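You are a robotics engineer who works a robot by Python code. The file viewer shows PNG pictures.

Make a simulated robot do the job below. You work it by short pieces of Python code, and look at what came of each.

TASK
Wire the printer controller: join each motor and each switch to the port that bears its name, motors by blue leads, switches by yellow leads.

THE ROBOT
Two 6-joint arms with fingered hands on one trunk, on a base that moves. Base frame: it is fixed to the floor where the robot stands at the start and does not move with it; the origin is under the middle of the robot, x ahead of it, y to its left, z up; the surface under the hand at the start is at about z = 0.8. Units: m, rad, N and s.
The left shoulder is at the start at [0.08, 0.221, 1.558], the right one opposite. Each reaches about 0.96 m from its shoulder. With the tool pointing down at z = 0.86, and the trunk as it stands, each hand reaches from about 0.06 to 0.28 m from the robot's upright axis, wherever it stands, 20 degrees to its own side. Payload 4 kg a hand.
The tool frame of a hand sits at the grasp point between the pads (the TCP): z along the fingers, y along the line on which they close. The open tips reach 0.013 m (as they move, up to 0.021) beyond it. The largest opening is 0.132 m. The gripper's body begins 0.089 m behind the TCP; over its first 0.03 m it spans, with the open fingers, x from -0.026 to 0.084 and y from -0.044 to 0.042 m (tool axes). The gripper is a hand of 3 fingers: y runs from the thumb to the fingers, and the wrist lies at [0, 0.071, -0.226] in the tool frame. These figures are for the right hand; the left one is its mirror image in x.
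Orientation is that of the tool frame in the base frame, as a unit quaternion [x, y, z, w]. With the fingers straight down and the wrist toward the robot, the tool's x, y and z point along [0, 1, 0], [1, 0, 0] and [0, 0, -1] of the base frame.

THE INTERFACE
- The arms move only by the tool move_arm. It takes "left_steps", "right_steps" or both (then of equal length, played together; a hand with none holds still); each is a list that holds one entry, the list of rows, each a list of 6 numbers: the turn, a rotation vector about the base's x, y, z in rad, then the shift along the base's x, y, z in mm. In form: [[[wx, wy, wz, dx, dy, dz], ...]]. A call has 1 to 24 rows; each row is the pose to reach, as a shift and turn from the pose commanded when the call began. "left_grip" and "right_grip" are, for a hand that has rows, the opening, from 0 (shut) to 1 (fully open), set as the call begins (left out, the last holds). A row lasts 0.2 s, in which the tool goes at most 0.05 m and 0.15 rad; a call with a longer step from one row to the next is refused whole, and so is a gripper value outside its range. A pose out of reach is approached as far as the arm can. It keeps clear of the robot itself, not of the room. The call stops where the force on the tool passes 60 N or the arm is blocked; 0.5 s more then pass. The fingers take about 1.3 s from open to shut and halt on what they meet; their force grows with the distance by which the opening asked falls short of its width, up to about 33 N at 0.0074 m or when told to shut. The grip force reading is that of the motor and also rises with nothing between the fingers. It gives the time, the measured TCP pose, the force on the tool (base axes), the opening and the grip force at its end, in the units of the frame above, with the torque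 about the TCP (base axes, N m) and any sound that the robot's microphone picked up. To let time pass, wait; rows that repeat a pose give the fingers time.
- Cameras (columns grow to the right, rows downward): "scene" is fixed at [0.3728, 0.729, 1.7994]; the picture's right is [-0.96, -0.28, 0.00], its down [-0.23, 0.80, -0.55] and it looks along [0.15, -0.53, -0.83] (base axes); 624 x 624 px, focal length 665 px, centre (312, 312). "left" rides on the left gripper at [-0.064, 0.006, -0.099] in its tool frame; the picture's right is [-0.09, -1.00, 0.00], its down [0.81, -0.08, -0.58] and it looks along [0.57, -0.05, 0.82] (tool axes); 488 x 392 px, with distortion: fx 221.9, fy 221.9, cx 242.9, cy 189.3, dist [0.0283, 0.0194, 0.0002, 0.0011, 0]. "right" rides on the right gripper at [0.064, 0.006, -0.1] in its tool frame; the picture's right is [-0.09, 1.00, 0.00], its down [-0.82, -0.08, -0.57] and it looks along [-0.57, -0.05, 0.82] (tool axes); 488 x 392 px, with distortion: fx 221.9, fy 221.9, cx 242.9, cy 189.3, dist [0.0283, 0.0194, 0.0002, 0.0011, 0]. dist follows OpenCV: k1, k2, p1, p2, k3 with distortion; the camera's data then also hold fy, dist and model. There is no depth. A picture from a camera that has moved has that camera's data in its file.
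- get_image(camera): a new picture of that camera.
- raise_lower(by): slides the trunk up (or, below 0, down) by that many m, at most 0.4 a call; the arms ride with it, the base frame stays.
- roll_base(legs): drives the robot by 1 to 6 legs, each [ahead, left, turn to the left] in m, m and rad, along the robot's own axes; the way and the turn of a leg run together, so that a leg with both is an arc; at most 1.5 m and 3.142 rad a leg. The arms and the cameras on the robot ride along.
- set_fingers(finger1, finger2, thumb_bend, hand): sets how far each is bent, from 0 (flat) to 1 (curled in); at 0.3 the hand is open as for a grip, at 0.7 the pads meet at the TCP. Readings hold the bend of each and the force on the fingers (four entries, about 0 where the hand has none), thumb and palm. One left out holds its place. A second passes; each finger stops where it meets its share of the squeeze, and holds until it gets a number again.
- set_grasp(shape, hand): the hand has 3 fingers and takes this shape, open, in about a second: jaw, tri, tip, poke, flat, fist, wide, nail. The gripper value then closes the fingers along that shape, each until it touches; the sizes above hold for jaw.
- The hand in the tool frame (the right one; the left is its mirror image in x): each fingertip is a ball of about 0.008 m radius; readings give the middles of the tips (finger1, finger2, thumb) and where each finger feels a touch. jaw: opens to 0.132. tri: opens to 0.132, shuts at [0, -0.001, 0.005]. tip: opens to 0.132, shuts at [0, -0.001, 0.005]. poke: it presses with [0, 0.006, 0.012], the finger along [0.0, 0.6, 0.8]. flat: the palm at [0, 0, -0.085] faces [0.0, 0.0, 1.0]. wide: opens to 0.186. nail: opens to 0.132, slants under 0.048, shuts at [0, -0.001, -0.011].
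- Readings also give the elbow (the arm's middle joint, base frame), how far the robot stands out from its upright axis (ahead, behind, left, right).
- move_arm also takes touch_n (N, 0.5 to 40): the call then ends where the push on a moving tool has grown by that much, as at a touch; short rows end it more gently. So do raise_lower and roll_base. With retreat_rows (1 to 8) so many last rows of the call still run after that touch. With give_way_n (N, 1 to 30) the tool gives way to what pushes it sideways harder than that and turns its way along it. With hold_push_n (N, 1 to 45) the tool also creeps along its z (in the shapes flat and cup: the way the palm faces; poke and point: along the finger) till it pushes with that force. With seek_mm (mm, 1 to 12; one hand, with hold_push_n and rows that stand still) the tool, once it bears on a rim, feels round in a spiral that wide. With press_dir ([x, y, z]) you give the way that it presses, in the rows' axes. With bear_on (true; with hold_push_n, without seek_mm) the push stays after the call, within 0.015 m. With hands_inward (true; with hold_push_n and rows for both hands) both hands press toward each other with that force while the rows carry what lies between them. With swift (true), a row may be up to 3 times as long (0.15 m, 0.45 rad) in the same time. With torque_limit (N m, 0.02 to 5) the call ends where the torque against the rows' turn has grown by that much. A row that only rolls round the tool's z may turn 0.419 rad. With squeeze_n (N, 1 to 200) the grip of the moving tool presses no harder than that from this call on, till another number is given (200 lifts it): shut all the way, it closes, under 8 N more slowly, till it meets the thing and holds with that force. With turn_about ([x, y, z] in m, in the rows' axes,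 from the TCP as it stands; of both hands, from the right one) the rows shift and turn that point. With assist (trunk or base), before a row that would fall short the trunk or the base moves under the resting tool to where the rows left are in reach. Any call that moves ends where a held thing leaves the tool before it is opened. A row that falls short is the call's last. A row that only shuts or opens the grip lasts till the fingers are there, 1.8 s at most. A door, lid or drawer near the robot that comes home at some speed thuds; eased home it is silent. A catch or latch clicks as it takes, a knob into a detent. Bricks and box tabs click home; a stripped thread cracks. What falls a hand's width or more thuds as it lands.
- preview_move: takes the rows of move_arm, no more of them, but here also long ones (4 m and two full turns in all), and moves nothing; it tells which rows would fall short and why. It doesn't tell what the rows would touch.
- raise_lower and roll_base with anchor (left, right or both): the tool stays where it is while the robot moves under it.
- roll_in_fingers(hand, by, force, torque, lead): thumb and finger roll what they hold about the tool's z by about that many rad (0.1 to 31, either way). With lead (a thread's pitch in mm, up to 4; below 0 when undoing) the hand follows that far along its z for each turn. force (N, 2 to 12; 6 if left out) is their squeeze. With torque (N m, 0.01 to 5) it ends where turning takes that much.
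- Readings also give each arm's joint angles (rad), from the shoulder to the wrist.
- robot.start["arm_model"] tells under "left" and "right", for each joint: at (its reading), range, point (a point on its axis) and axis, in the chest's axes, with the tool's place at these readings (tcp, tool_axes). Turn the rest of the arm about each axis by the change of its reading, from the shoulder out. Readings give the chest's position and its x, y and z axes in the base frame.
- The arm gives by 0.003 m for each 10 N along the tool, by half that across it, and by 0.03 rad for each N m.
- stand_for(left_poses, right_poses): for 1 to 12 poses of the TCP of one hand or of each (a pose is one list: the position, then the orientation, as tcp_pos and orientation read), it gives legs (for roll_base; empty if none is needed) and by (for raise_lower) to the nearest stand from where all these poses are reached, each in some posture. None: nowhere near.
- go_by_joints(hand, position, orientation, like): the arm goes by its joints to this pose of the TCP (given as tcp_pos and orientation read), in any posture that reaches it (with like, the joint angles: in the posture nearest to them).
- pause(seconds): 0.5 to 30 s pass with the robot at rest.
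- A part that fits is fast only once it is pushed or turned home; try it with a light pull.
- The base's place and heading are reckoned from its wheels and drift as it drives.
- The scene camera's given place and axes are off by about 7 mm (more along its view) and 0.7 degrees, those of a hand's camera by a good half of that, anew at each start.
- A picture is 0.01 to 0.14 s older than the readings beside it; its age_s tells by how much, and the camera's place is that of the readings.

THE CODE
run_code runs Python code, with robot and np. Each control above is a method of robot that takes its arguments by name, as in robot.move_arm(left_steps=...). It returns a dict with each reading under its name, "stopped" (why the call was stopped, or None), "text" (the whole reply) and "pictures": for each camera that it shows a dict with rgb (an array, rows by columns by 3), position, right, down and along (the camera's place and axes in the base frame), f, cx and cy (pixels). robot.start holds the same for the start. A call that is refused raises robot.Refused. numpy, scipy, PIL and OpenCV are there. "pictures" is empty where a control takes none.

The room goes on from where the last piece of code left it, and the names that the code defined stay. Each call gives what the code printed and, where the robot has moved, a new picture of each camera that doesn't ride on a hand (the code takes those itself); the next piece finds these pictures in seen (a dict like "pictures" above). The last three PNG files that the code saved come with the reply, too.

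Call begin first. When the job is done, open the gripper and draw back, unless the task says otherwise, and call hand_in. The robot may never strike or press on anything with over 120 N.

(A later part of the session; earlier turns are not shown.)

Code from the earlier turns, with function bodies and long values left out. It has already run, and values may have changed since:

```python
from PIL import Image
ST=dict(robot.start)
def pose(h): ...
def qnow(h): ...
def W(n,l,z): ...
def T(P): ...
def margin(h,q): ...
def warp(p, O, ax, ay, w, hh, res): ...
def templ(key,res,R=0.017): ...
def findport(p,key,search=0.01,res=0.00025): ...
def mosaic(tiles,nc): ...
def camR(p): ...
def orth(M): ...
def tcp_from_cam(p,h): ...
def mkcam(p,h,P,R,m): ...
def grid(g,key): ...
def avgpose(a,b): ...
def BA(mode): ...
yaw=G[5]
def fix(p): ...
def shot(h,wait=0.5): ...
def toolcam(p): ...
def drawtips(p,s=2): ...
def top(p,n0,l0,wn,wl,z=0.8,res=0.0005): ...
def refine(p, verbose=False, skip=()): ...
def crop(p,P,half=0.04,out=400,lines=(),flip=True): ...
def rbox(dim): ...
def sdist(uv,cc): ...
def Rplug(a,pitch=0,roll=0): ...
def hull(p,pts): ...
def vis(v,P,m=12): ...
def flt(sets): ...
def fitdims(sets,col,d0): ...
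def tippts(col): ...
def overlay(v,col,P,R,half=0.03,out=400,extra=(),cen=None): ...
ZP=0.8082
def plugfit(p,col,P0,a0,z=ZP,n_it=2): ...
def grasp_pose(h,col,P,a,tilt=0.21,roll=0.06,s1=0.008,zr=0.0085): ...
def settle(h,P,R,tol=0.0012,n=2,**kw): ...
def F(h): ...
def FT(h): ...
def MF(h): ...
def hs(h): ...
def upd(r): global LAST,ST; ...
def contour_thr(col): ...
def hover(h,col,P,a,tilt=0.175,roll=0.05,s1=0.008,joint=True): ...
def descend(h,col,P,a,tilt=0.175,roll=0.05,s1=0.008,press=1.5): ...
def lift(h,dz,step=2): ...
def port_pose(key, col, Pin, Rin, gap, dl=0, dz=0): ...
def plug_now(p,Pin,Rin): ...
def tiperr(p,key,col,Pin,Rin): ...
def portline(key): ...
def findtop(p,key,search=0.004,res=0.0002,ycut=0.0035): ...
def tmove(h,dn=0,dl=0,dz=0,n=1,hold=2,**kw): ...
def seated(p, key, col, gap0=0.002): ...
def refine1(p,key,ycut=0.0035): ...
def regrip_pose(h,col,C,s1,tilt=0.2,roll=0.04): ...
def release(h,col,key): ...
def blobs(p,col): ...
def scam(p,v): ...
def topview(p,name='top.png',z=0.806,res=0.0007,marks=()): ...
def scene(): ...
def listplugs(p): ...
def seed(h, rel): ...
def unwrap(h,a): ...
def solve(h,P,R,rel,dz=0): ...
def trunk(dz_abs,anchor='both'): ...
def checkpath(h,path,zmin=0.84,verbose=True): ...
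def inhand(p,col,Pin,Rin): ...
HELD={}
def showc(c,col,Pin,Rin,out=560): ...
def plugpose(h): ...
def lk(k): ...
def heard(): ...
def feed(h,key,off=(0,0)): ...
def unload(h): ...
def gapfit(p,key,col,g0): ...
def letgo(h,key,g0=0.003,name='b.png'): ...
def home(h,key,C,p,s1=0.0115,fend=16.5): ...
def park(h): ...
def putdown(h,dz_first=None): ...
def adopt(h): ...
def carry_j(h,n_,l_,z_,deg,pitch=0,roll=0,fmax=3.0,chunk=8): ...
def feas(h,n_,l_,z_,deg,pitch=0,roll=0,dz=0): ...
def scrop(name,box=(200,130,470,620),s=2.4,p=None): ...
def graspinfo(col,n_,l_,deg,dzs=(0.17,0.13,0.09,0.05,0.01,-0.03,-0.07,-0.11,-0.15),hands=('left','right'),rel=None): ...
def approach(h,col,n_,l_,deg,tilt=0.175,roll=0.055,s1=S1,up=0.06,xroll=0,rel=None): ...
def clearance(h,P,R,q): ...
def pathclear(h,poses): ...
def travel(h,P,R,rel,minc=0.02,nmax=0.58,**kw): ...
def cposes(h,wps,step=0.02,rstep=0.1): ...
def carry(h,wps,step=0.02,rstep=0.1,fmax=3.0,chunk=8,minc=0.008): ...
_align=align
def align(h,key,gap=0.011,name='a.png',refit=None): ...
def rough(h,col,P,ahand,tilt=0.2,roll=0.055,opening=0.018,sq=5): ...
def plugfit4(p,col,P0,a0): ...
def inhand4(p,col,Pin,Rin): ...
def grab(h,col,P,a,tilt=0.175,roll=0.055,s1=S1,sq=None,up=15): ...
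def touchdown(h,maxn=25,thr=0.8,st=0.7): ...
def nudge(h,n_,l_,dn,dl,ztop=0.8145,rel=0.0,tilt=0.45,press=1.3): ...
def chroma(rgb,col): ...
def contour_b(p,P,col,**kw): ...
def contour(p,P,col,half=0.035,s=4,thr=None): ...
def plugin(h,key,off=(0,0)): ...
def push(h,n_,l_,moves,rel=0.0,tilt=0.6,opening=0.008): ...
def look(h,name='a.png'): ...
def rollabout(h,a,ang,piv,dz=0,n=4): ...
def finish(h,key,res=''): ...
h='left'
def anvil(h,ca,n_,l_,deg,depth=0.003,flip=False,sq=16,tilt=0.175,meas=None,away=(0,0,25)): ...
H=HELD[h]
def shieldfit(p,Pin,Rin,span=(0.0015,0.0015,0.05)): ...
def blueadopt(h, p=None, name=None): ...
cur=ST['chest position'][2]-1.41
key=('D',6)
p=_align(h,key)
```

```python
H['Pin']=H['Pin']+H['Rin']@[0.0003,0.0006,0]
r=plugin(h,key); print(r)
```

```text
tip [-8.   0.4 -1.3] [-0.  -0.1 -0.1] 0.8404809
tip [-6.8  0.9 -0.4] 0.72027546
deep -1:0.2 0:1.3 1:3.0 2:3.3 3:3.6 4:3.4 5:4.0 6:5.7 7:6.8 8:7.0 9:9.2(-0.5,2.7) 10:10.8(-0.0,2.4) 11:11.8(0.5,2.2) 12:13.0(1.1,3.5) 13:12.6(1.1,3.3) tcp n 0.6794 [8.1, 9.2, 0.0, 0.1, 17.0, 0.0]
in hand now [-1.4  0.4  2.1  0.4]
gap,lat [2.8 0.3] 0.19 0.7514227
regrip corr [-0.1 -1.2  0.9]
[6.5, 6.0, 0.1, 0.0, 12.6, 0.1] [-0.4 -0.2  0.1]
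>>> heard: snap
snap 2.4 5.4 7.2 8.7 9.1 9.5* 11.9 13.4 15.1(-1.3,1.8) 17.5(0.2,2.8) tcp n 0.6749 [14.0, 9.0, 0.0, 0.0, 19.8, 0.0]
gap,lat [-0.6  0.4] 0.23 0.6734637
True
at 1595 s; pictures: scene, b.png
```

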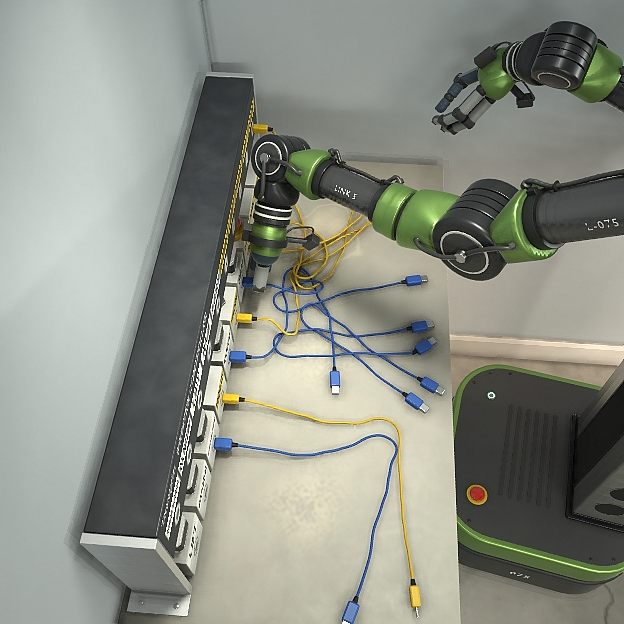

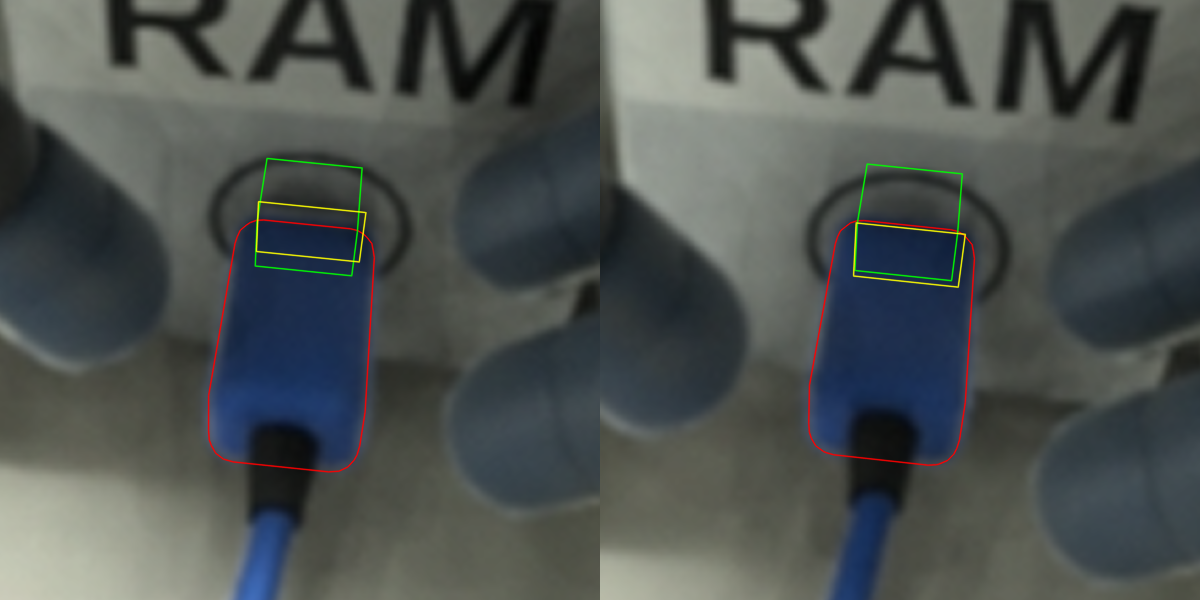

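```python
tmove(h,-30,5,15,n=4,hold=0); tmove(h,-20,10,5,n=2,hold=0)
trunk(0.15,anchor=None)
park(h); sc=scene(); topview(sc); listplugs(sc)
graspinfo('b',0.371,0.041,215,hands=('left',),rel=215)
graspinfo('b',0.387,0.146,150,hands=('left',),rel=150)
```

```text
b [[0.387, -0.099], [0.688, -0.071], [0.377, 0.001], [0.371, 0.041], [0.687, 0.086], [0.519, 0.115], [0.362, 0.114], [0.387, 0.145], [0.688, 0.245], [0.474, 0.474]]
y [[0.688, -0.308], [0.429, -0.305], [0.499, -0.296], [0.424, -0.257], [0.688, -0.229], [0.688, -0.15], [0.688, 0.008], [0.688, 0.166], [0.386, 0.447]]
b 0.371 0.041 215 l: [0.17] 0.80/0.70 q7 2.2; [0.13] 0.70/0.63 q7 2.3; [0.09] 0.63/0.56 q7 2.4; [0.05] 0.56/0.49 q7 2.4; [0.01] 0.49/0.43 q7 2.5; [-0.03] 0.43/0.38 q7 2.6; [-0.07] 0.38/0.30 q7 2.6; [-0.11] 0.30/0.21 q7 2.7; [-0.15] 0.21/0.14 q7 2.7;
b 0.387 0.146 150 l: [0.17] 0.38/0.26 q7 1.1; [0.13] 0.26/0.15 q7 1.2; [0.09] 0.15/0.05 q7 1.2; [0.05] 0.05/-- q7 1.3;
at 1605 s; pictures: scene, top.png
```

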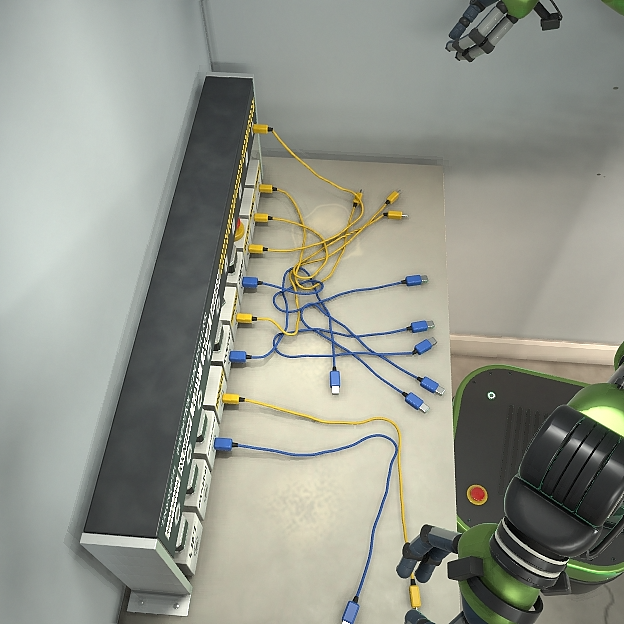

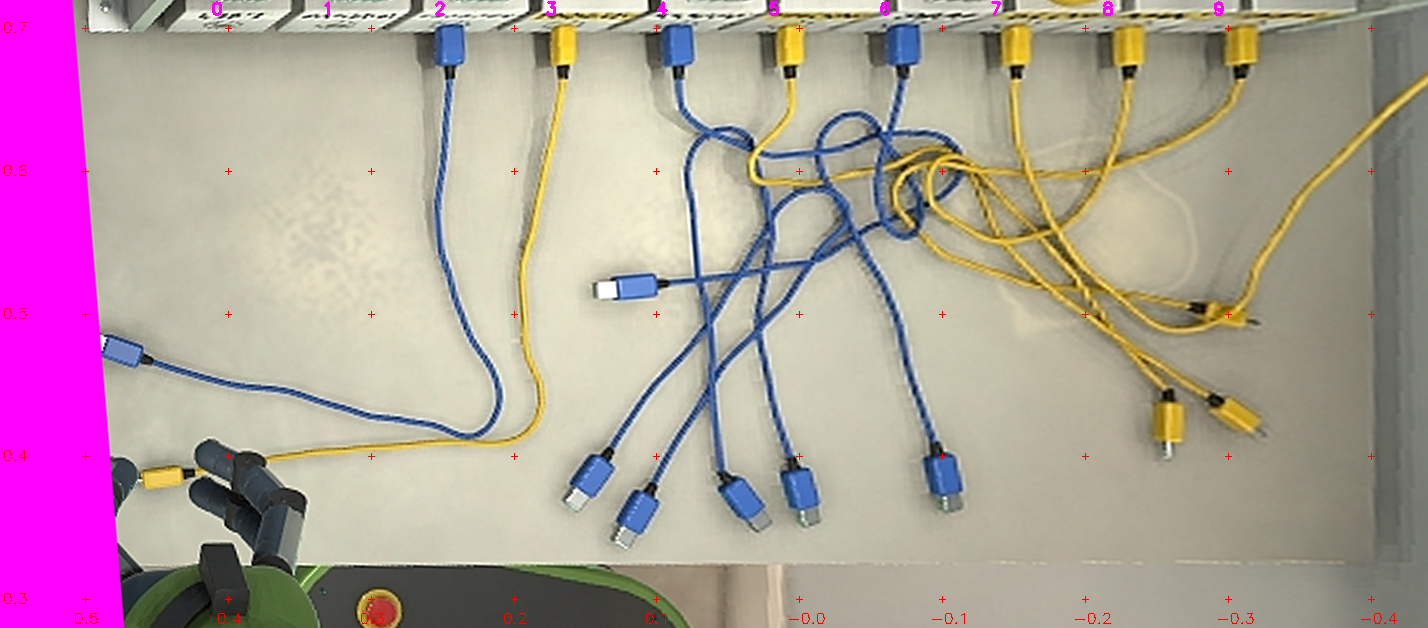

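```python
def sfit(col,n_,l_,deg,p=None):
    P,a,e=plugfit(p or sc,col,W(n_,l_,ZP),yaw+np.radians(deg)); print('scene fit',T(P)[:2],round(np.degrees(a-yaw),1),round(e,2)); return P,a
mC1=sfit('b',0.387,0.145,150); mB1=sfit('b',0.371,0.041,215); mB2=sfit('b',0.377,0.001,192)
h='left'; col='b'
P,a=approach(h,col,0.371,0.041,215,rel=215)
p=shot(h)
for nm,m_ in(('B2',mB2),('C1',mC1)):
    Q,b,e=plugfit(p,'b',*m_); print(nm,T(Q),np.degrees(b-yaw),e)
```

```text
scene fit [0.3864 0.145 ] 142.4 0.38
scene fit [0.3714 0.0421] 220.0 0.26
scene fit [0.3778 0.0009] 197.3 0.22
plug [0.3704 0.0417 0.8082] 217.7 0.26
plug [0.371  0.0419 0.8082] 217.91522281253395 0.23805060909865006
B2 [0.3673 0.0459 0.8082] 125.85864009142688 5.179724713757913
C1 [0.3613 0.114  0.8082] -30.67098502668786 0.22737825293253522
at 1617 s; pictures: scene, a.png
```

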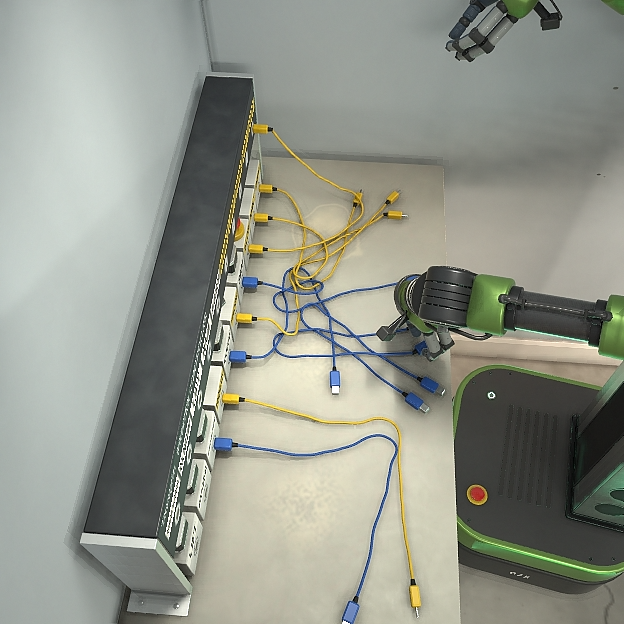

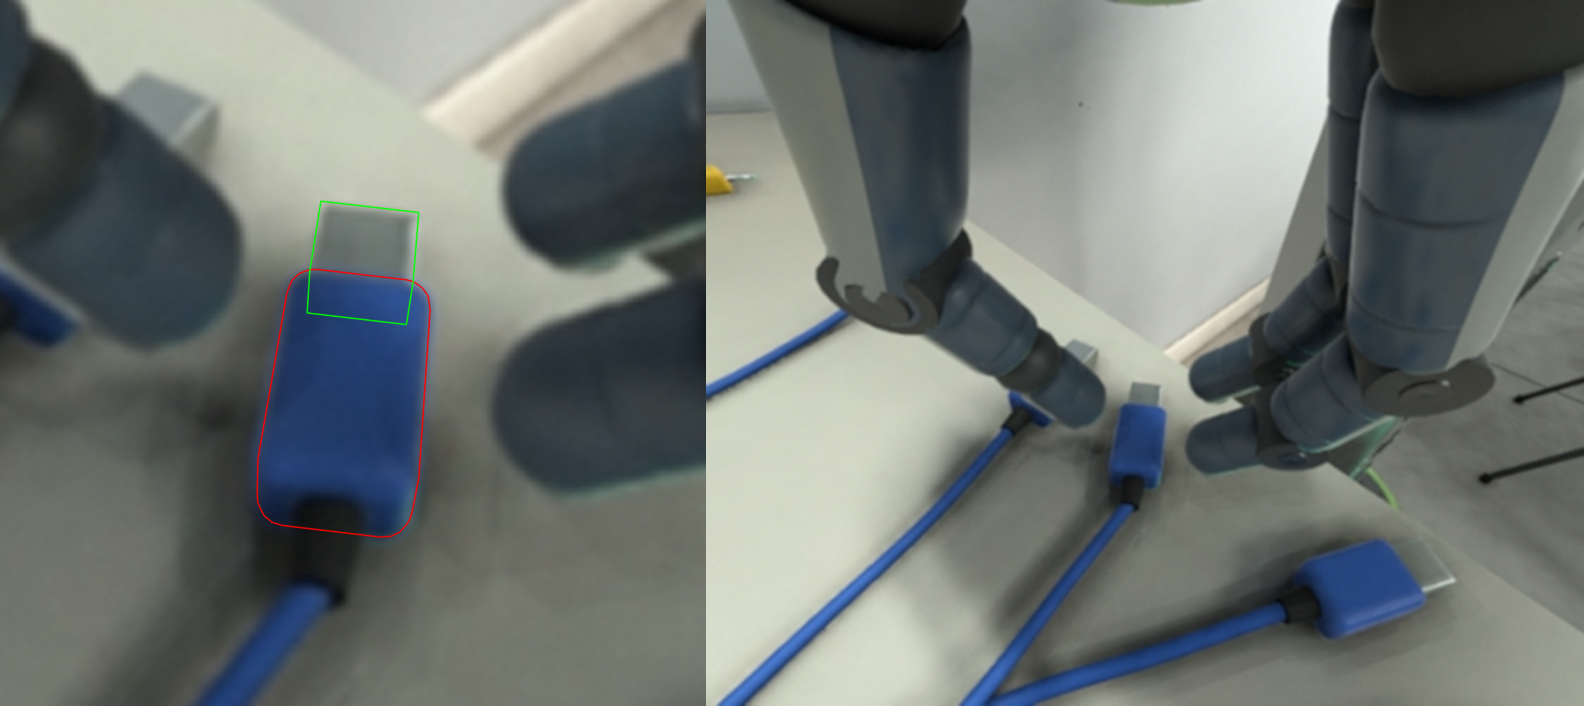

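```python
ok=grab(h,col,P,a,up=20)
if ok:
    adopt(h)
    ok=carry(h,[(0.368,0.075,0.835,185,0,0),(0.363,0.108,0.835,150,0,0)])
    ok=anvil(h,'b',0,0,0,meas=(W(0.3613,0.114,ZP),yaw+np.radians(149.3)),away=(5,65,5))
    if ok:
        H=HELD[h]; H['Pin'],H['Rin']=blueadopt(h,name='a.png')
```

```text
down: z-err -0.4 [0.0, 0.1, 0.1, 0.0, 1.7, 0.0] [None, None, [-0.0052, -0.0219, 0.0154]]
Pin [ 1.2239 -1.487   8.2343] off [-0.7619  0.3379  0.1201] dyaw -0.8 pitch -0.1 0.26
Pin [ 1.2332 -1.5496  8.1857] pitch 0.0 [0.0, 0.0, 0.1, 0.1, 1.1, 0.0]
0.0144 [2.4, 2.5, 0.1, 0.1, 5.0, 0.0] [[-0.0101, 0.0095, 0.0042], [0.0115, 0.0091, 0.0067], [0.0002, -0.0081, 0.0038]]
moved in hand [-0.4452 -1.9948 -0.5994 -0.2189  0.2259]
carried; joint margin 0.31, clearance 0.062 table, max force 0.9
0.3:0.6 0.8:2.1 0.4:3.3 -0.7:4.1 -1.7:3.9 -2.1:3.9 -2.6:3.5 -2.8:3.3 -3.0:4.2 [2.2, 1.6, 0.0, 0.0, 3.7, 0.0] [[-0.0106, 0.0092, 0.0048], [0.0124, 0.0097, 0.0047], [0.0008, -0.0077, 0.0043]]
Pin [1.4387 0.5923 4.2343] was [0.7582 0.437  8.2086] fz 1.12
0.0137 [6.8, 6.9, 0.1, 0.0, 13.8, 0.0] [[-0.0101, 0.0082, 0.0048], [0.0117, 0.0093, 0.0057], [-0.0002, -0.0079, 0.0037]]
fit4 [0.1185 0.3039 0.8276 0.3181 0.2239]
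fit [0.0817 0.3024 0.8176 0.2242]
body fit [0.   0.   0.   0.22] tip shift 0.0 -0.15 yaw -0.5 score 27.8
at 1648 s; pictures: scene, b.png, c.png, a.png
```

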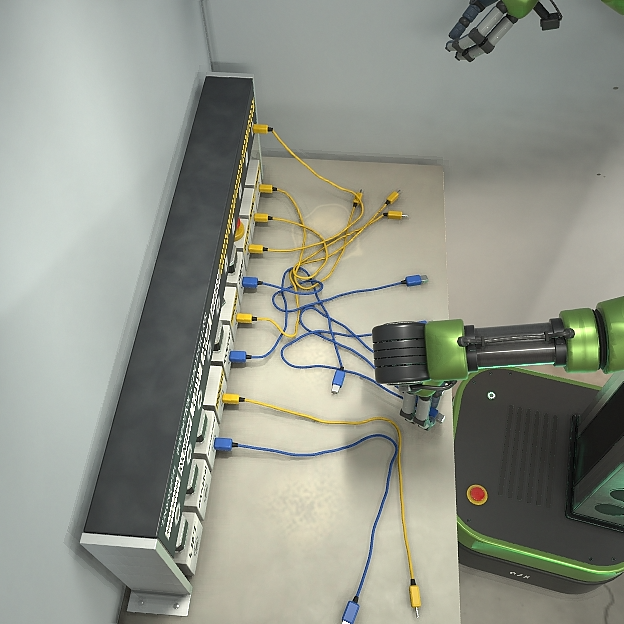

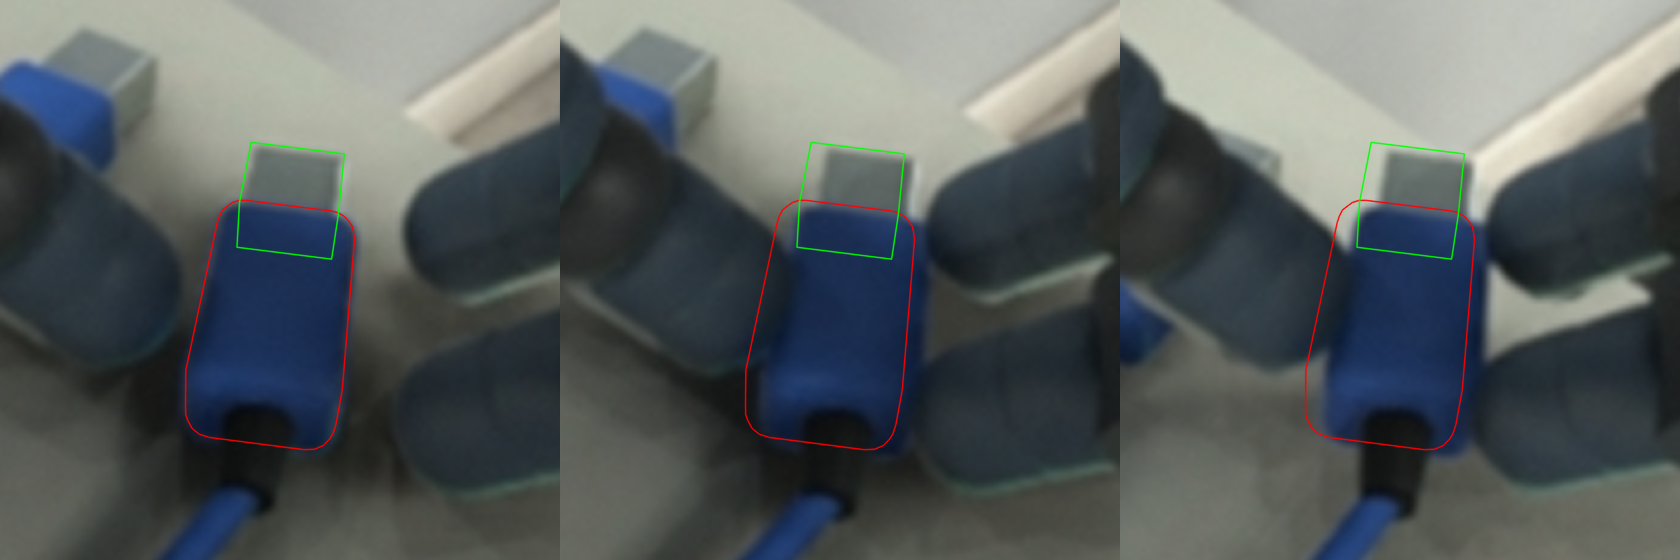

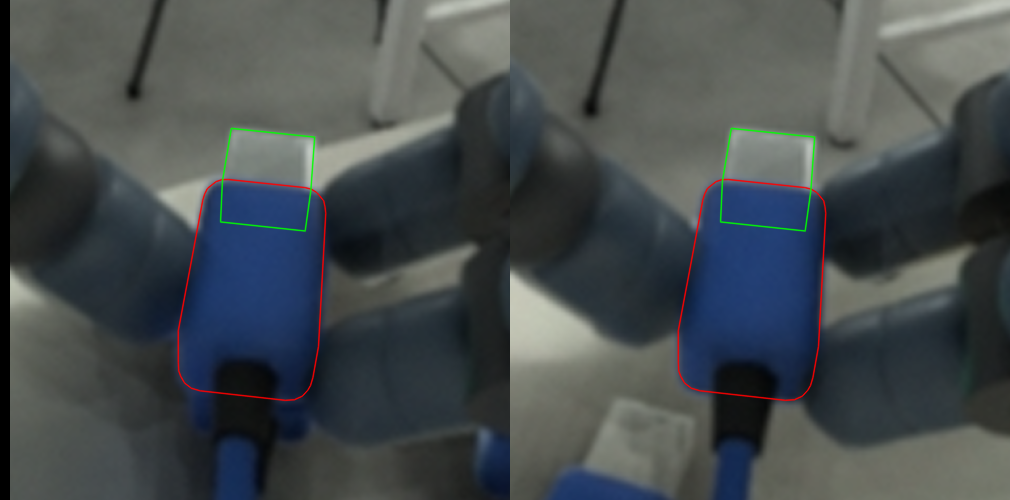

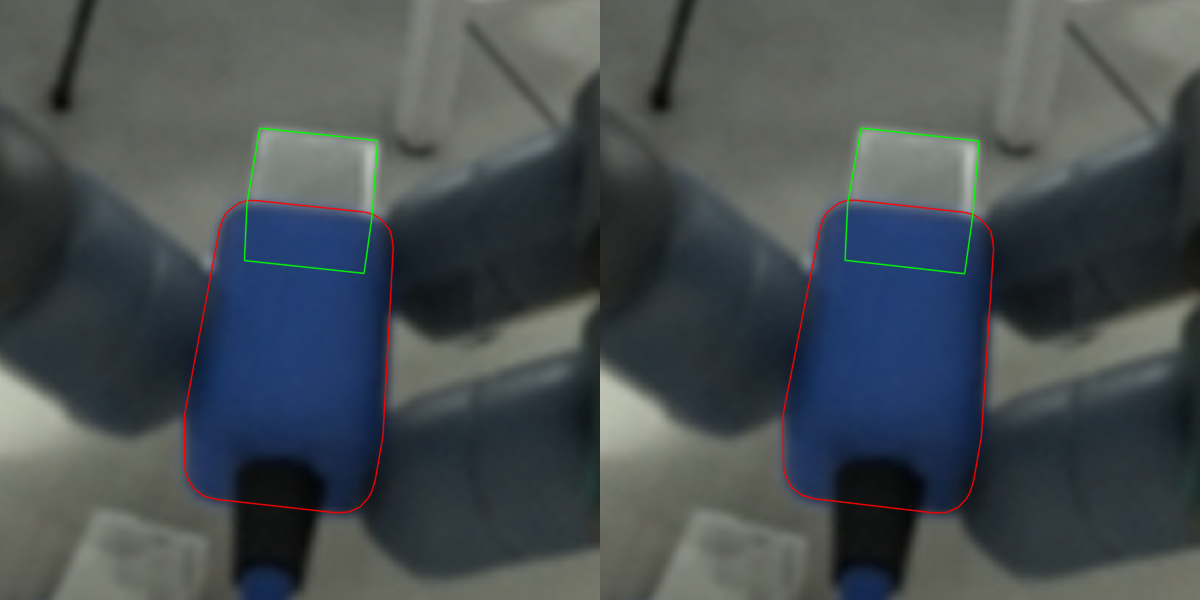

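```python
wps=[(0.41,0.23,0.875,130,0,-15),(0.47,0.29,0.885,100,0,-25),(0.53,0.33,0.885,65,0,-25),(0.57,0.36,0.87,25,0,-10)]
print([feas(h,*w) for w in wps])
ok=carry(h,wps,step=0.015,chunk=6)
p=look(h); sc=scene(); topview(sc)
```

```text
[np.float64(0.14), np.float64(0.28), np.float64(0.43), np.float64(0.63)]
carried; joint margin 0.14, clearance 0.069 table, max force 1.5
in hand [0.2445 0.251  0.2767 0.3534] [7.1, 7.5, 0.0, 0.0, 14.4, 0.0] 0.0138
at 1657 s; pictures: scene, a.png, top.png
```

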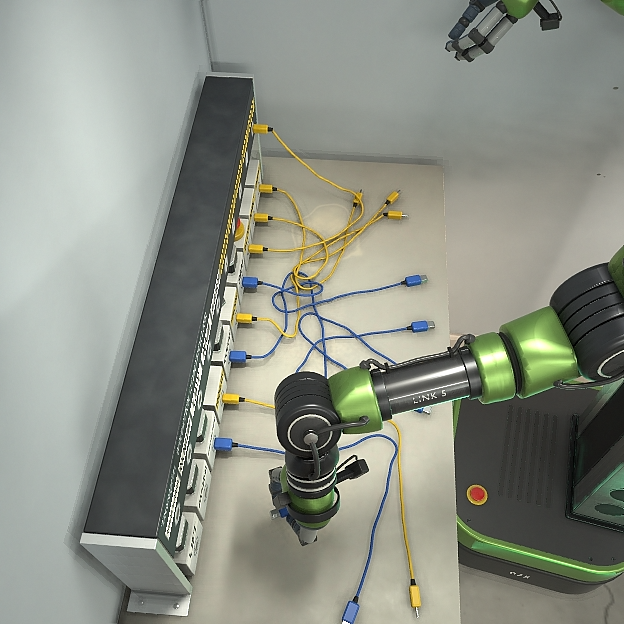

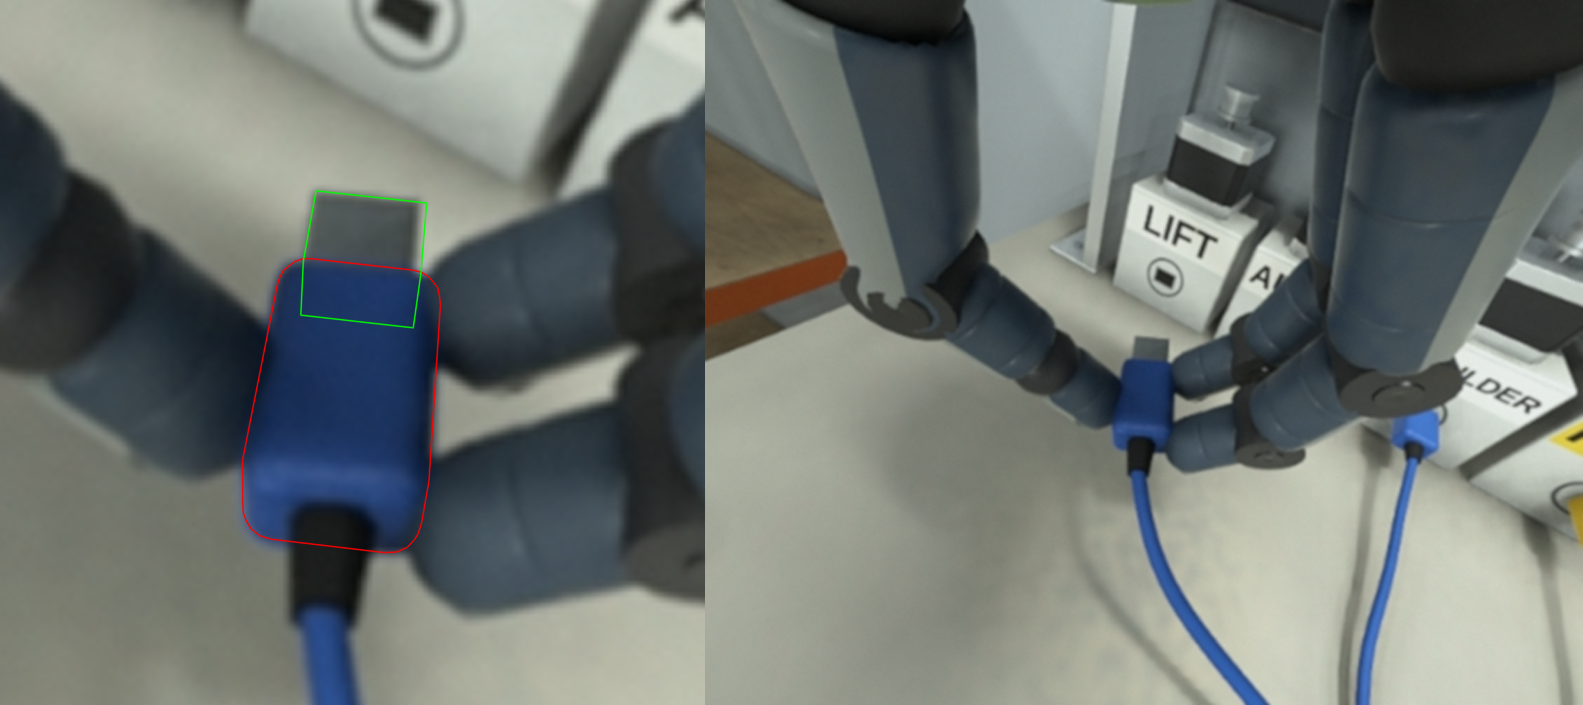

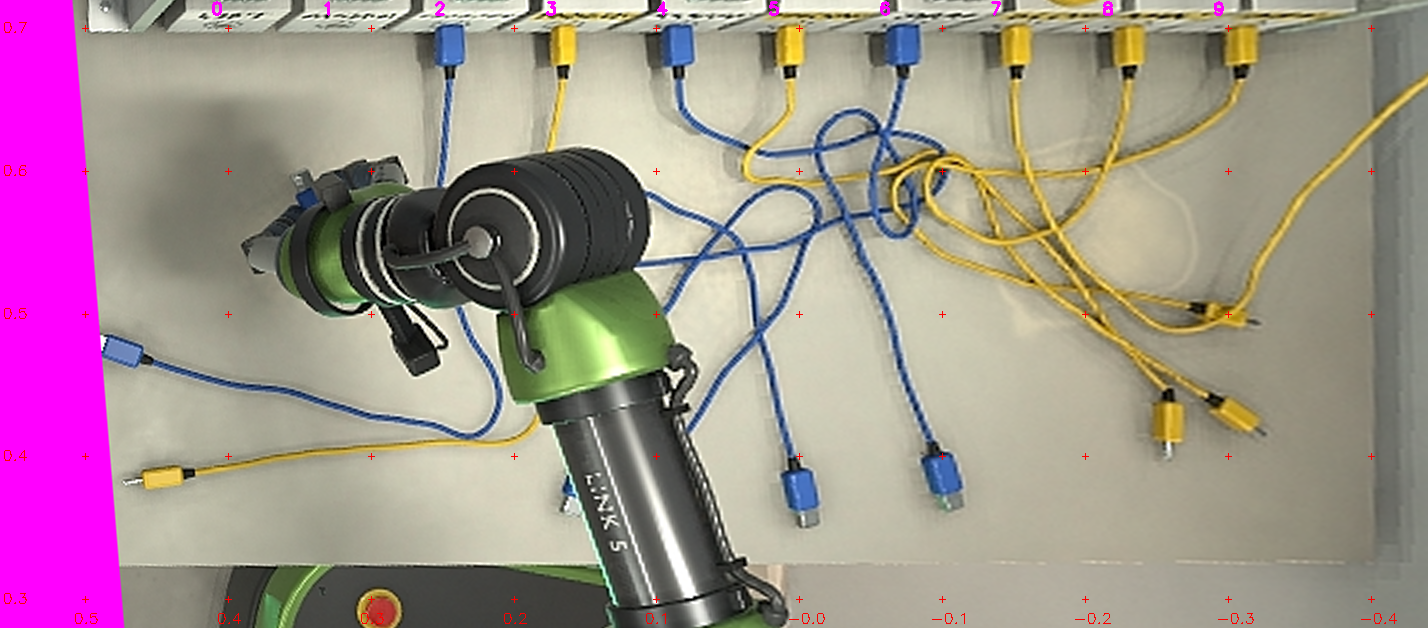

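```python
cur=ST['chest position'][2]-1.41
print([(d,feas(h,0.684,0.408,0.827,0,dz=d-cur)) for d in (0.12,0.1,0.08,0.05,0.02)])
ok=carry(h,[(0.60,0.395,0.855,3,0,0)],step=0.012)
trunk(0.06,anchor='left')
ok=carry(h,[(0.635,0.408,0.838,0,0,0)],step=0.012)
key=('D',0); p=_align(h,key)
print('shield',shieldfit(p,H['Pin'],H['Rin']))
```

```text
[(0.12, np.float64(-0.09)), (0.1, np.float64(0.28)), (0.08, np.float64(0.44)), (0.05, np.float64(0.61)), (0.02, np.float64(0.74))]
carried; joint margin 0.66, clearance 0.075 panel, max force 0.2
carried; joint margin 0.71, clearance 0.041 panel, max force 0.7
in-hand fit [-0.71  0.11 -0.63  0.28] at pick [-0.   -0.    0.45  0.22]
tip [-10.2183  -0.1087   0.2783] [-0.6285 -0.3203 -0.2752] 0.8592363 [ 0.0005 -0.0011  0.0003]
shield (np.float32(28.217987), np.float64(0.00025), np.float64(0.00030000000000000014))
at 1665 s; pictures: scene, a.png
```

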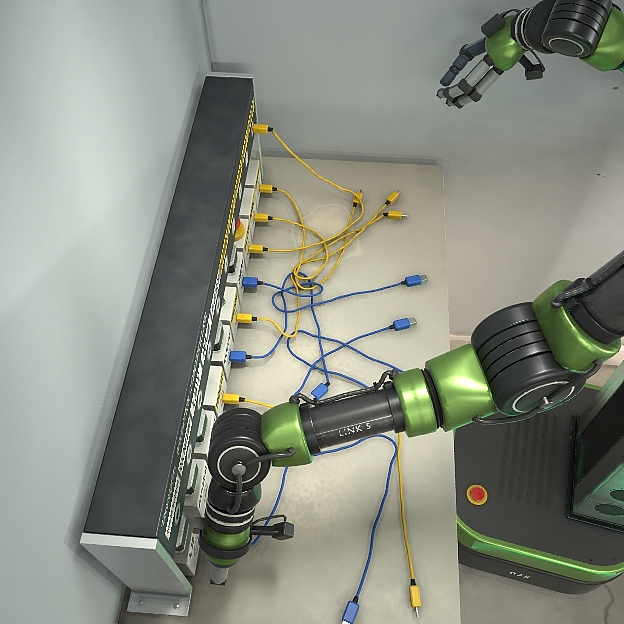

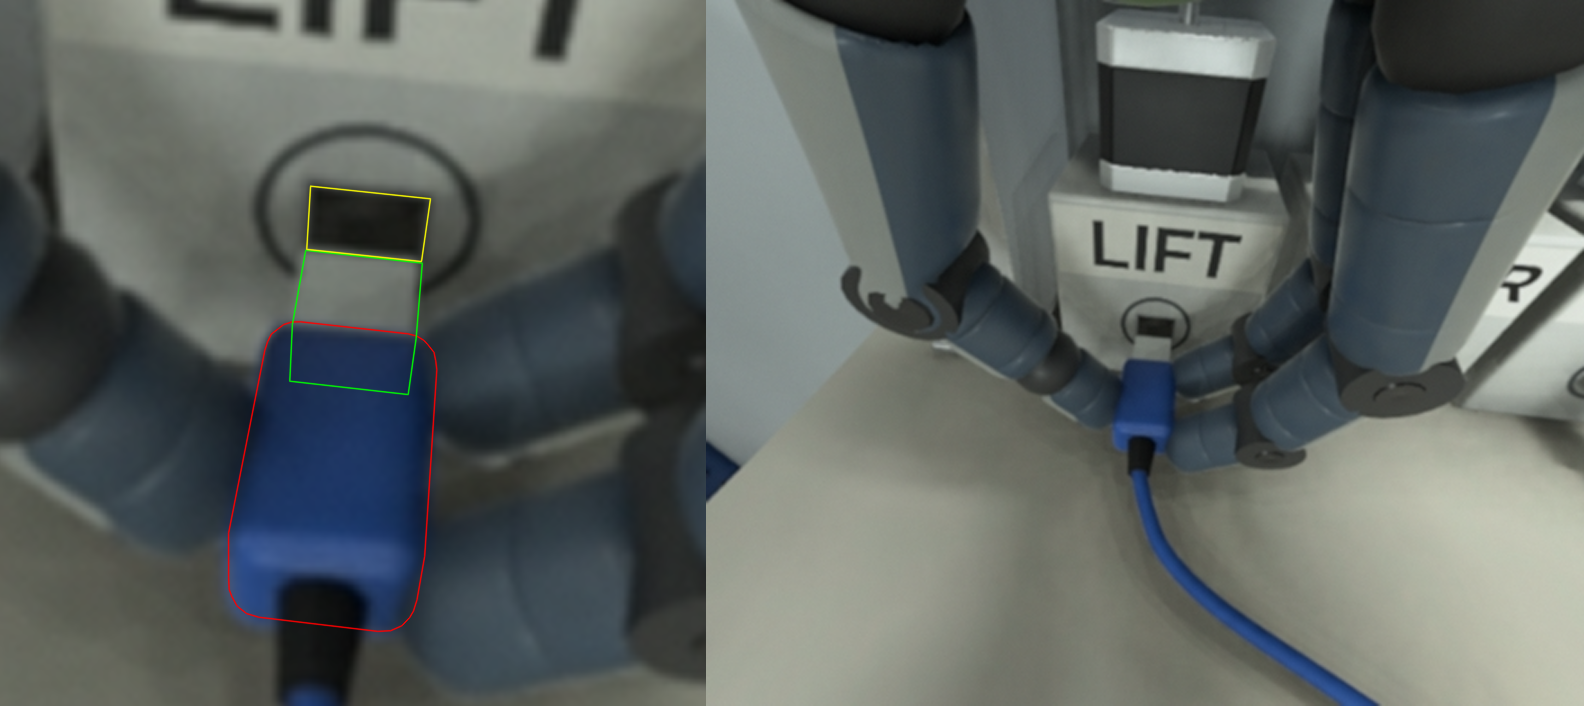

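```python
H['Pin']=H['Pin']+H['Rin']@[0.0,0.0002,0]
r=plugin(h,key); print(r)
if r:
    tmove(h,-30,0,25,n=4,hold=0); trunk(0.15,anchor=None); park(h); sc=scene(); topview(sc); listplugs(sc)
```

```text
tip [-8.4 -0.8 -0.6] [0.  0.3 0.1] 0.83478576
tip [-6.1  0.3 -0.3] 0.6275919
deep -1:0.2 0:0.2 1:0.3 2:1.4 3:2.3 4:3.2 5:4.3 6:5.2(-1.1,-1.0) 7:3.5 8:4.3 9:6.1 10:6.7 11:8.2 12:9.4 13:10.4 14:12.4(-1.6,1.3) tcp n 0.6788 [7.4, 9.6, 0.0, 0.1, 14.5, 0.1]
in hand now [-1.5 -0.1  0.1  0.3]
gap,lat [ 3.6 -1.1] 0.27 0.76015455
regrip corr [-0.2 -0.3 -1. ]
[6.3, 5.3, 0.1, 0.0, 13.0, 0.0] [-0.5  0.1 -0.1]
>>> heard: snap
snap 2.4 2.6 4.4(2.9,0.3) 8.1 9.9 12.0 12.4 14.5 15.4 16.6 18.7(1.8,1.4) 19.1(2.3,2.0) 20.7(2.2,0.8) 18.6*(2.7,0.7) tcp n 0.6746 [13.4, 8.6, 0.1, 0.1, 21.7, 0.0]
gap,lat [-0.4 -1.7] 0.36 0.75878
True
b [[0.388, -0.099], [0.688, -0.071], [0.412, -0.002], [0.687, 0.086], [0.355, 0.118], [0.542, 0.141], [0.38, 0.156], [0.688, 0.245], [0.687, 0.403], [0.474, 0.474]]
y [[0.688, -0.307], [0.429, -0.304], [0.499, -0.296], [0.424, -0.257], [0.687, -0.229], [0.688, -0.15], [0.688, 0.008], [0.688, 0.166], [0.386, 0.447]]
at 1714 s; pictures: scene, b.png, top.png
```

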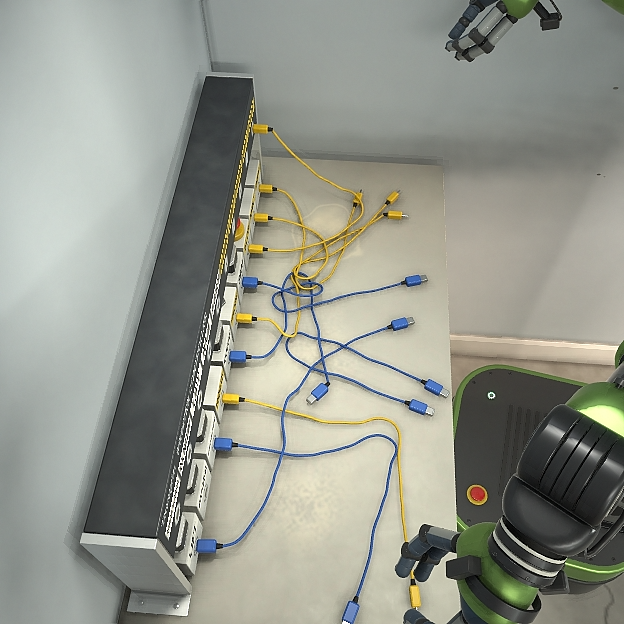

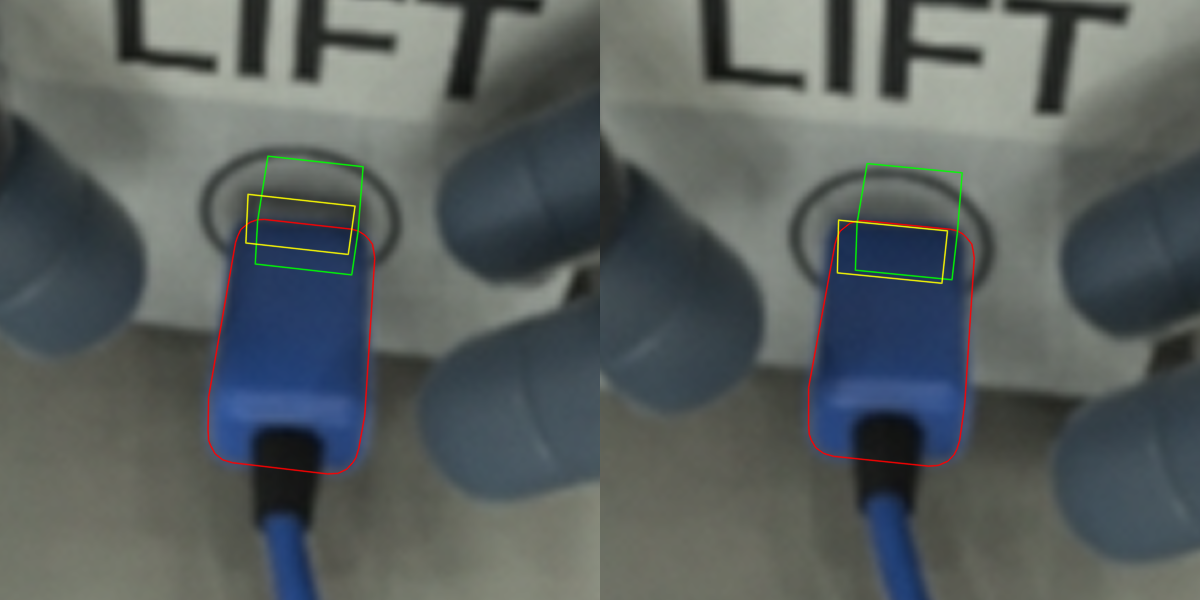

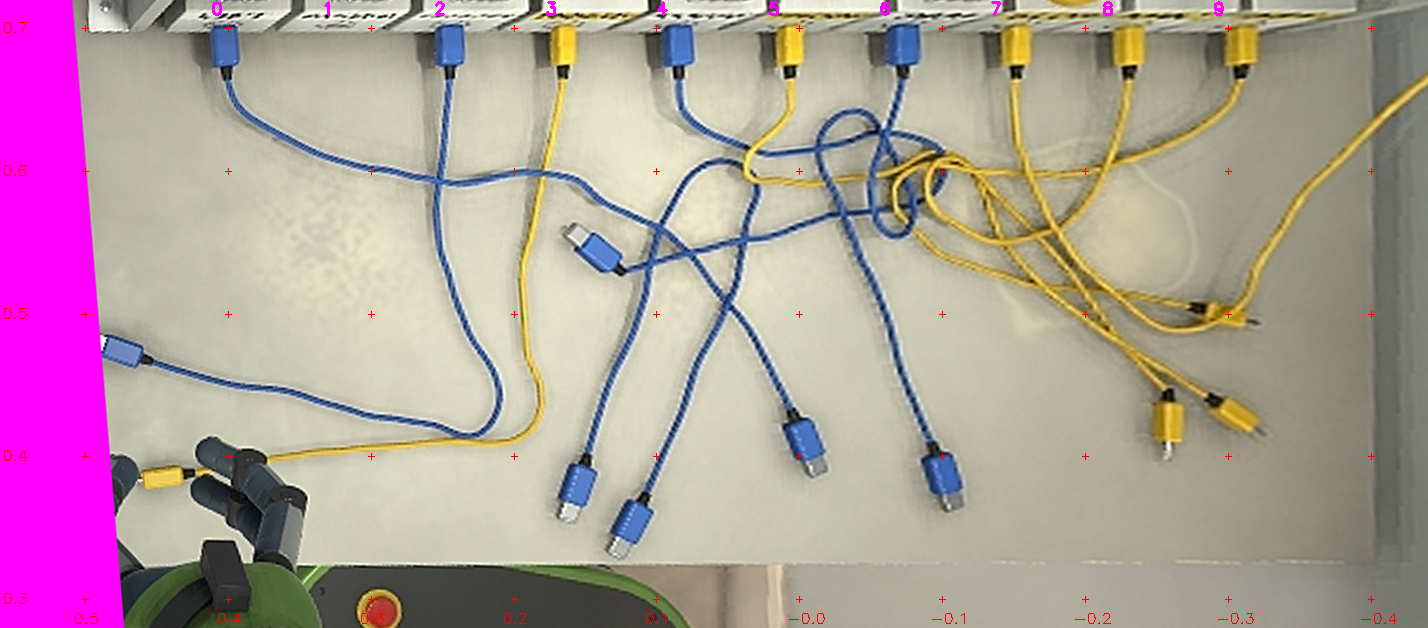

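```python
mC2=sfit('b',0.355,0.118,158); mC1=sfit('b',0.38,0.156,168)
P,a=approach(h,col,0.38,0.156,166,rel=166)
p=shot(h); Q,b,e=plugfit(p,'b',*mC2); print(T(Q),np.degrees(b-yaw),e)
```

```text
scene fit [0.3548 0.118 ] 155.5 0.31
scene fit [0.3805 0.156 ] 163.3 0.3
plug [0.3792 0.1571 0.8082] 159.5 0.24
plug [0.38   0.1572 0.8082] 159.8665247198663 0.17864877326928763
[0.3539 0.1192 0.8082] 152.90917898601333 0.3745145740564624
at 1725 s; pictures: scene, a.png
```

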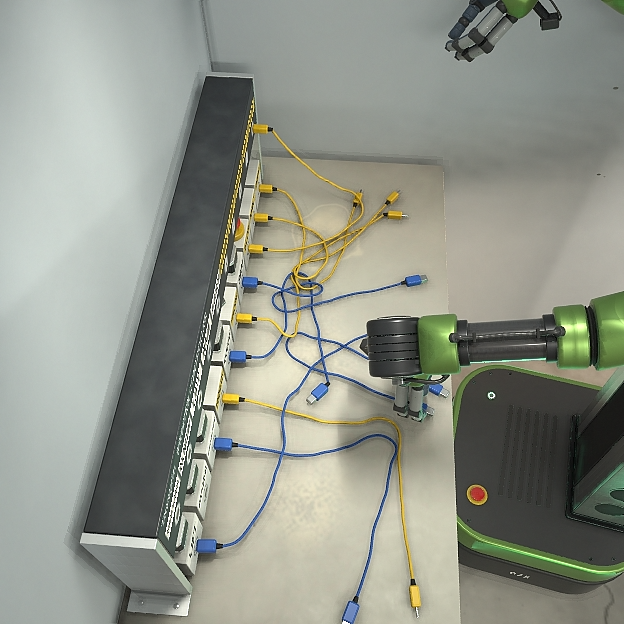

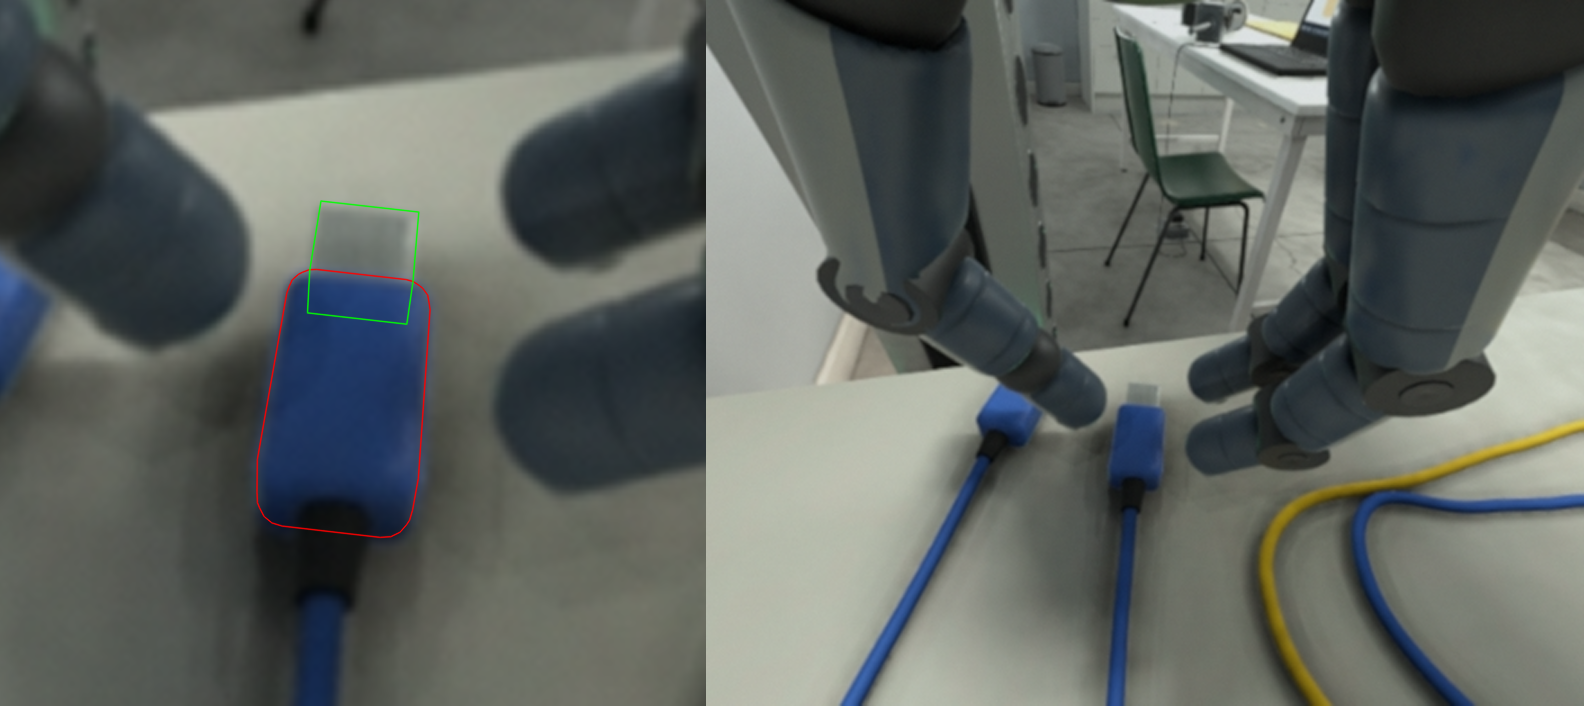

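```python
ok=grab(h,col,P,a,up=20)
if ok:
    adopt(h)
    ok=carry(h,[(0.36,0.135,0.845,153,0,0),(0.345,0.125,0.85,153,0,0)])
    p=shot(h); Q2,b2,e=plugfit(p,'b',Q,b); print(T(Q2),np.degrees(b2-yaw),e)
    Image.fromarray(overlay(p,'b',Q,Rplug(b),out=700,half=0.045)).save('a.png')
```

```text
down: z-err -0.8 [0.0, 0.0, 0.1, 0.0, 3.3, 0.0] [None, None, [-0.0049, -0.0218, 0.0143]]
Pin [ 2.9567 -0.5411  8.4772] off [ 0.9519 -0.6911  0.2104] dyaw 0.4 pitch 0.4 0.18
Pin [ 2.9842 -0.5553  8.8775] pitch 0.0 [0.1, 0.0, 0.0, 0.0, 3.7, 0.1]
0.0144 [2.1, 2.0, 0.0, 0.0, 3.9, 0.1] [[-0.0104, 0.0086, 0.0051], [0.0107, 0.0082, 0.0058], [0.0006, -0.0094, 0.004]]
moved in hand [ 0.7898  0.0063  2.6427 -0.6461  0.3235]
carried; joint margin 0.24, clearance 0.069 table, max force 0.9
[0.354  0.1185 0.8082] 151.59735895755452 0.3917270060358078
at 1739 s; pictures: scene, b.png, a.png
```

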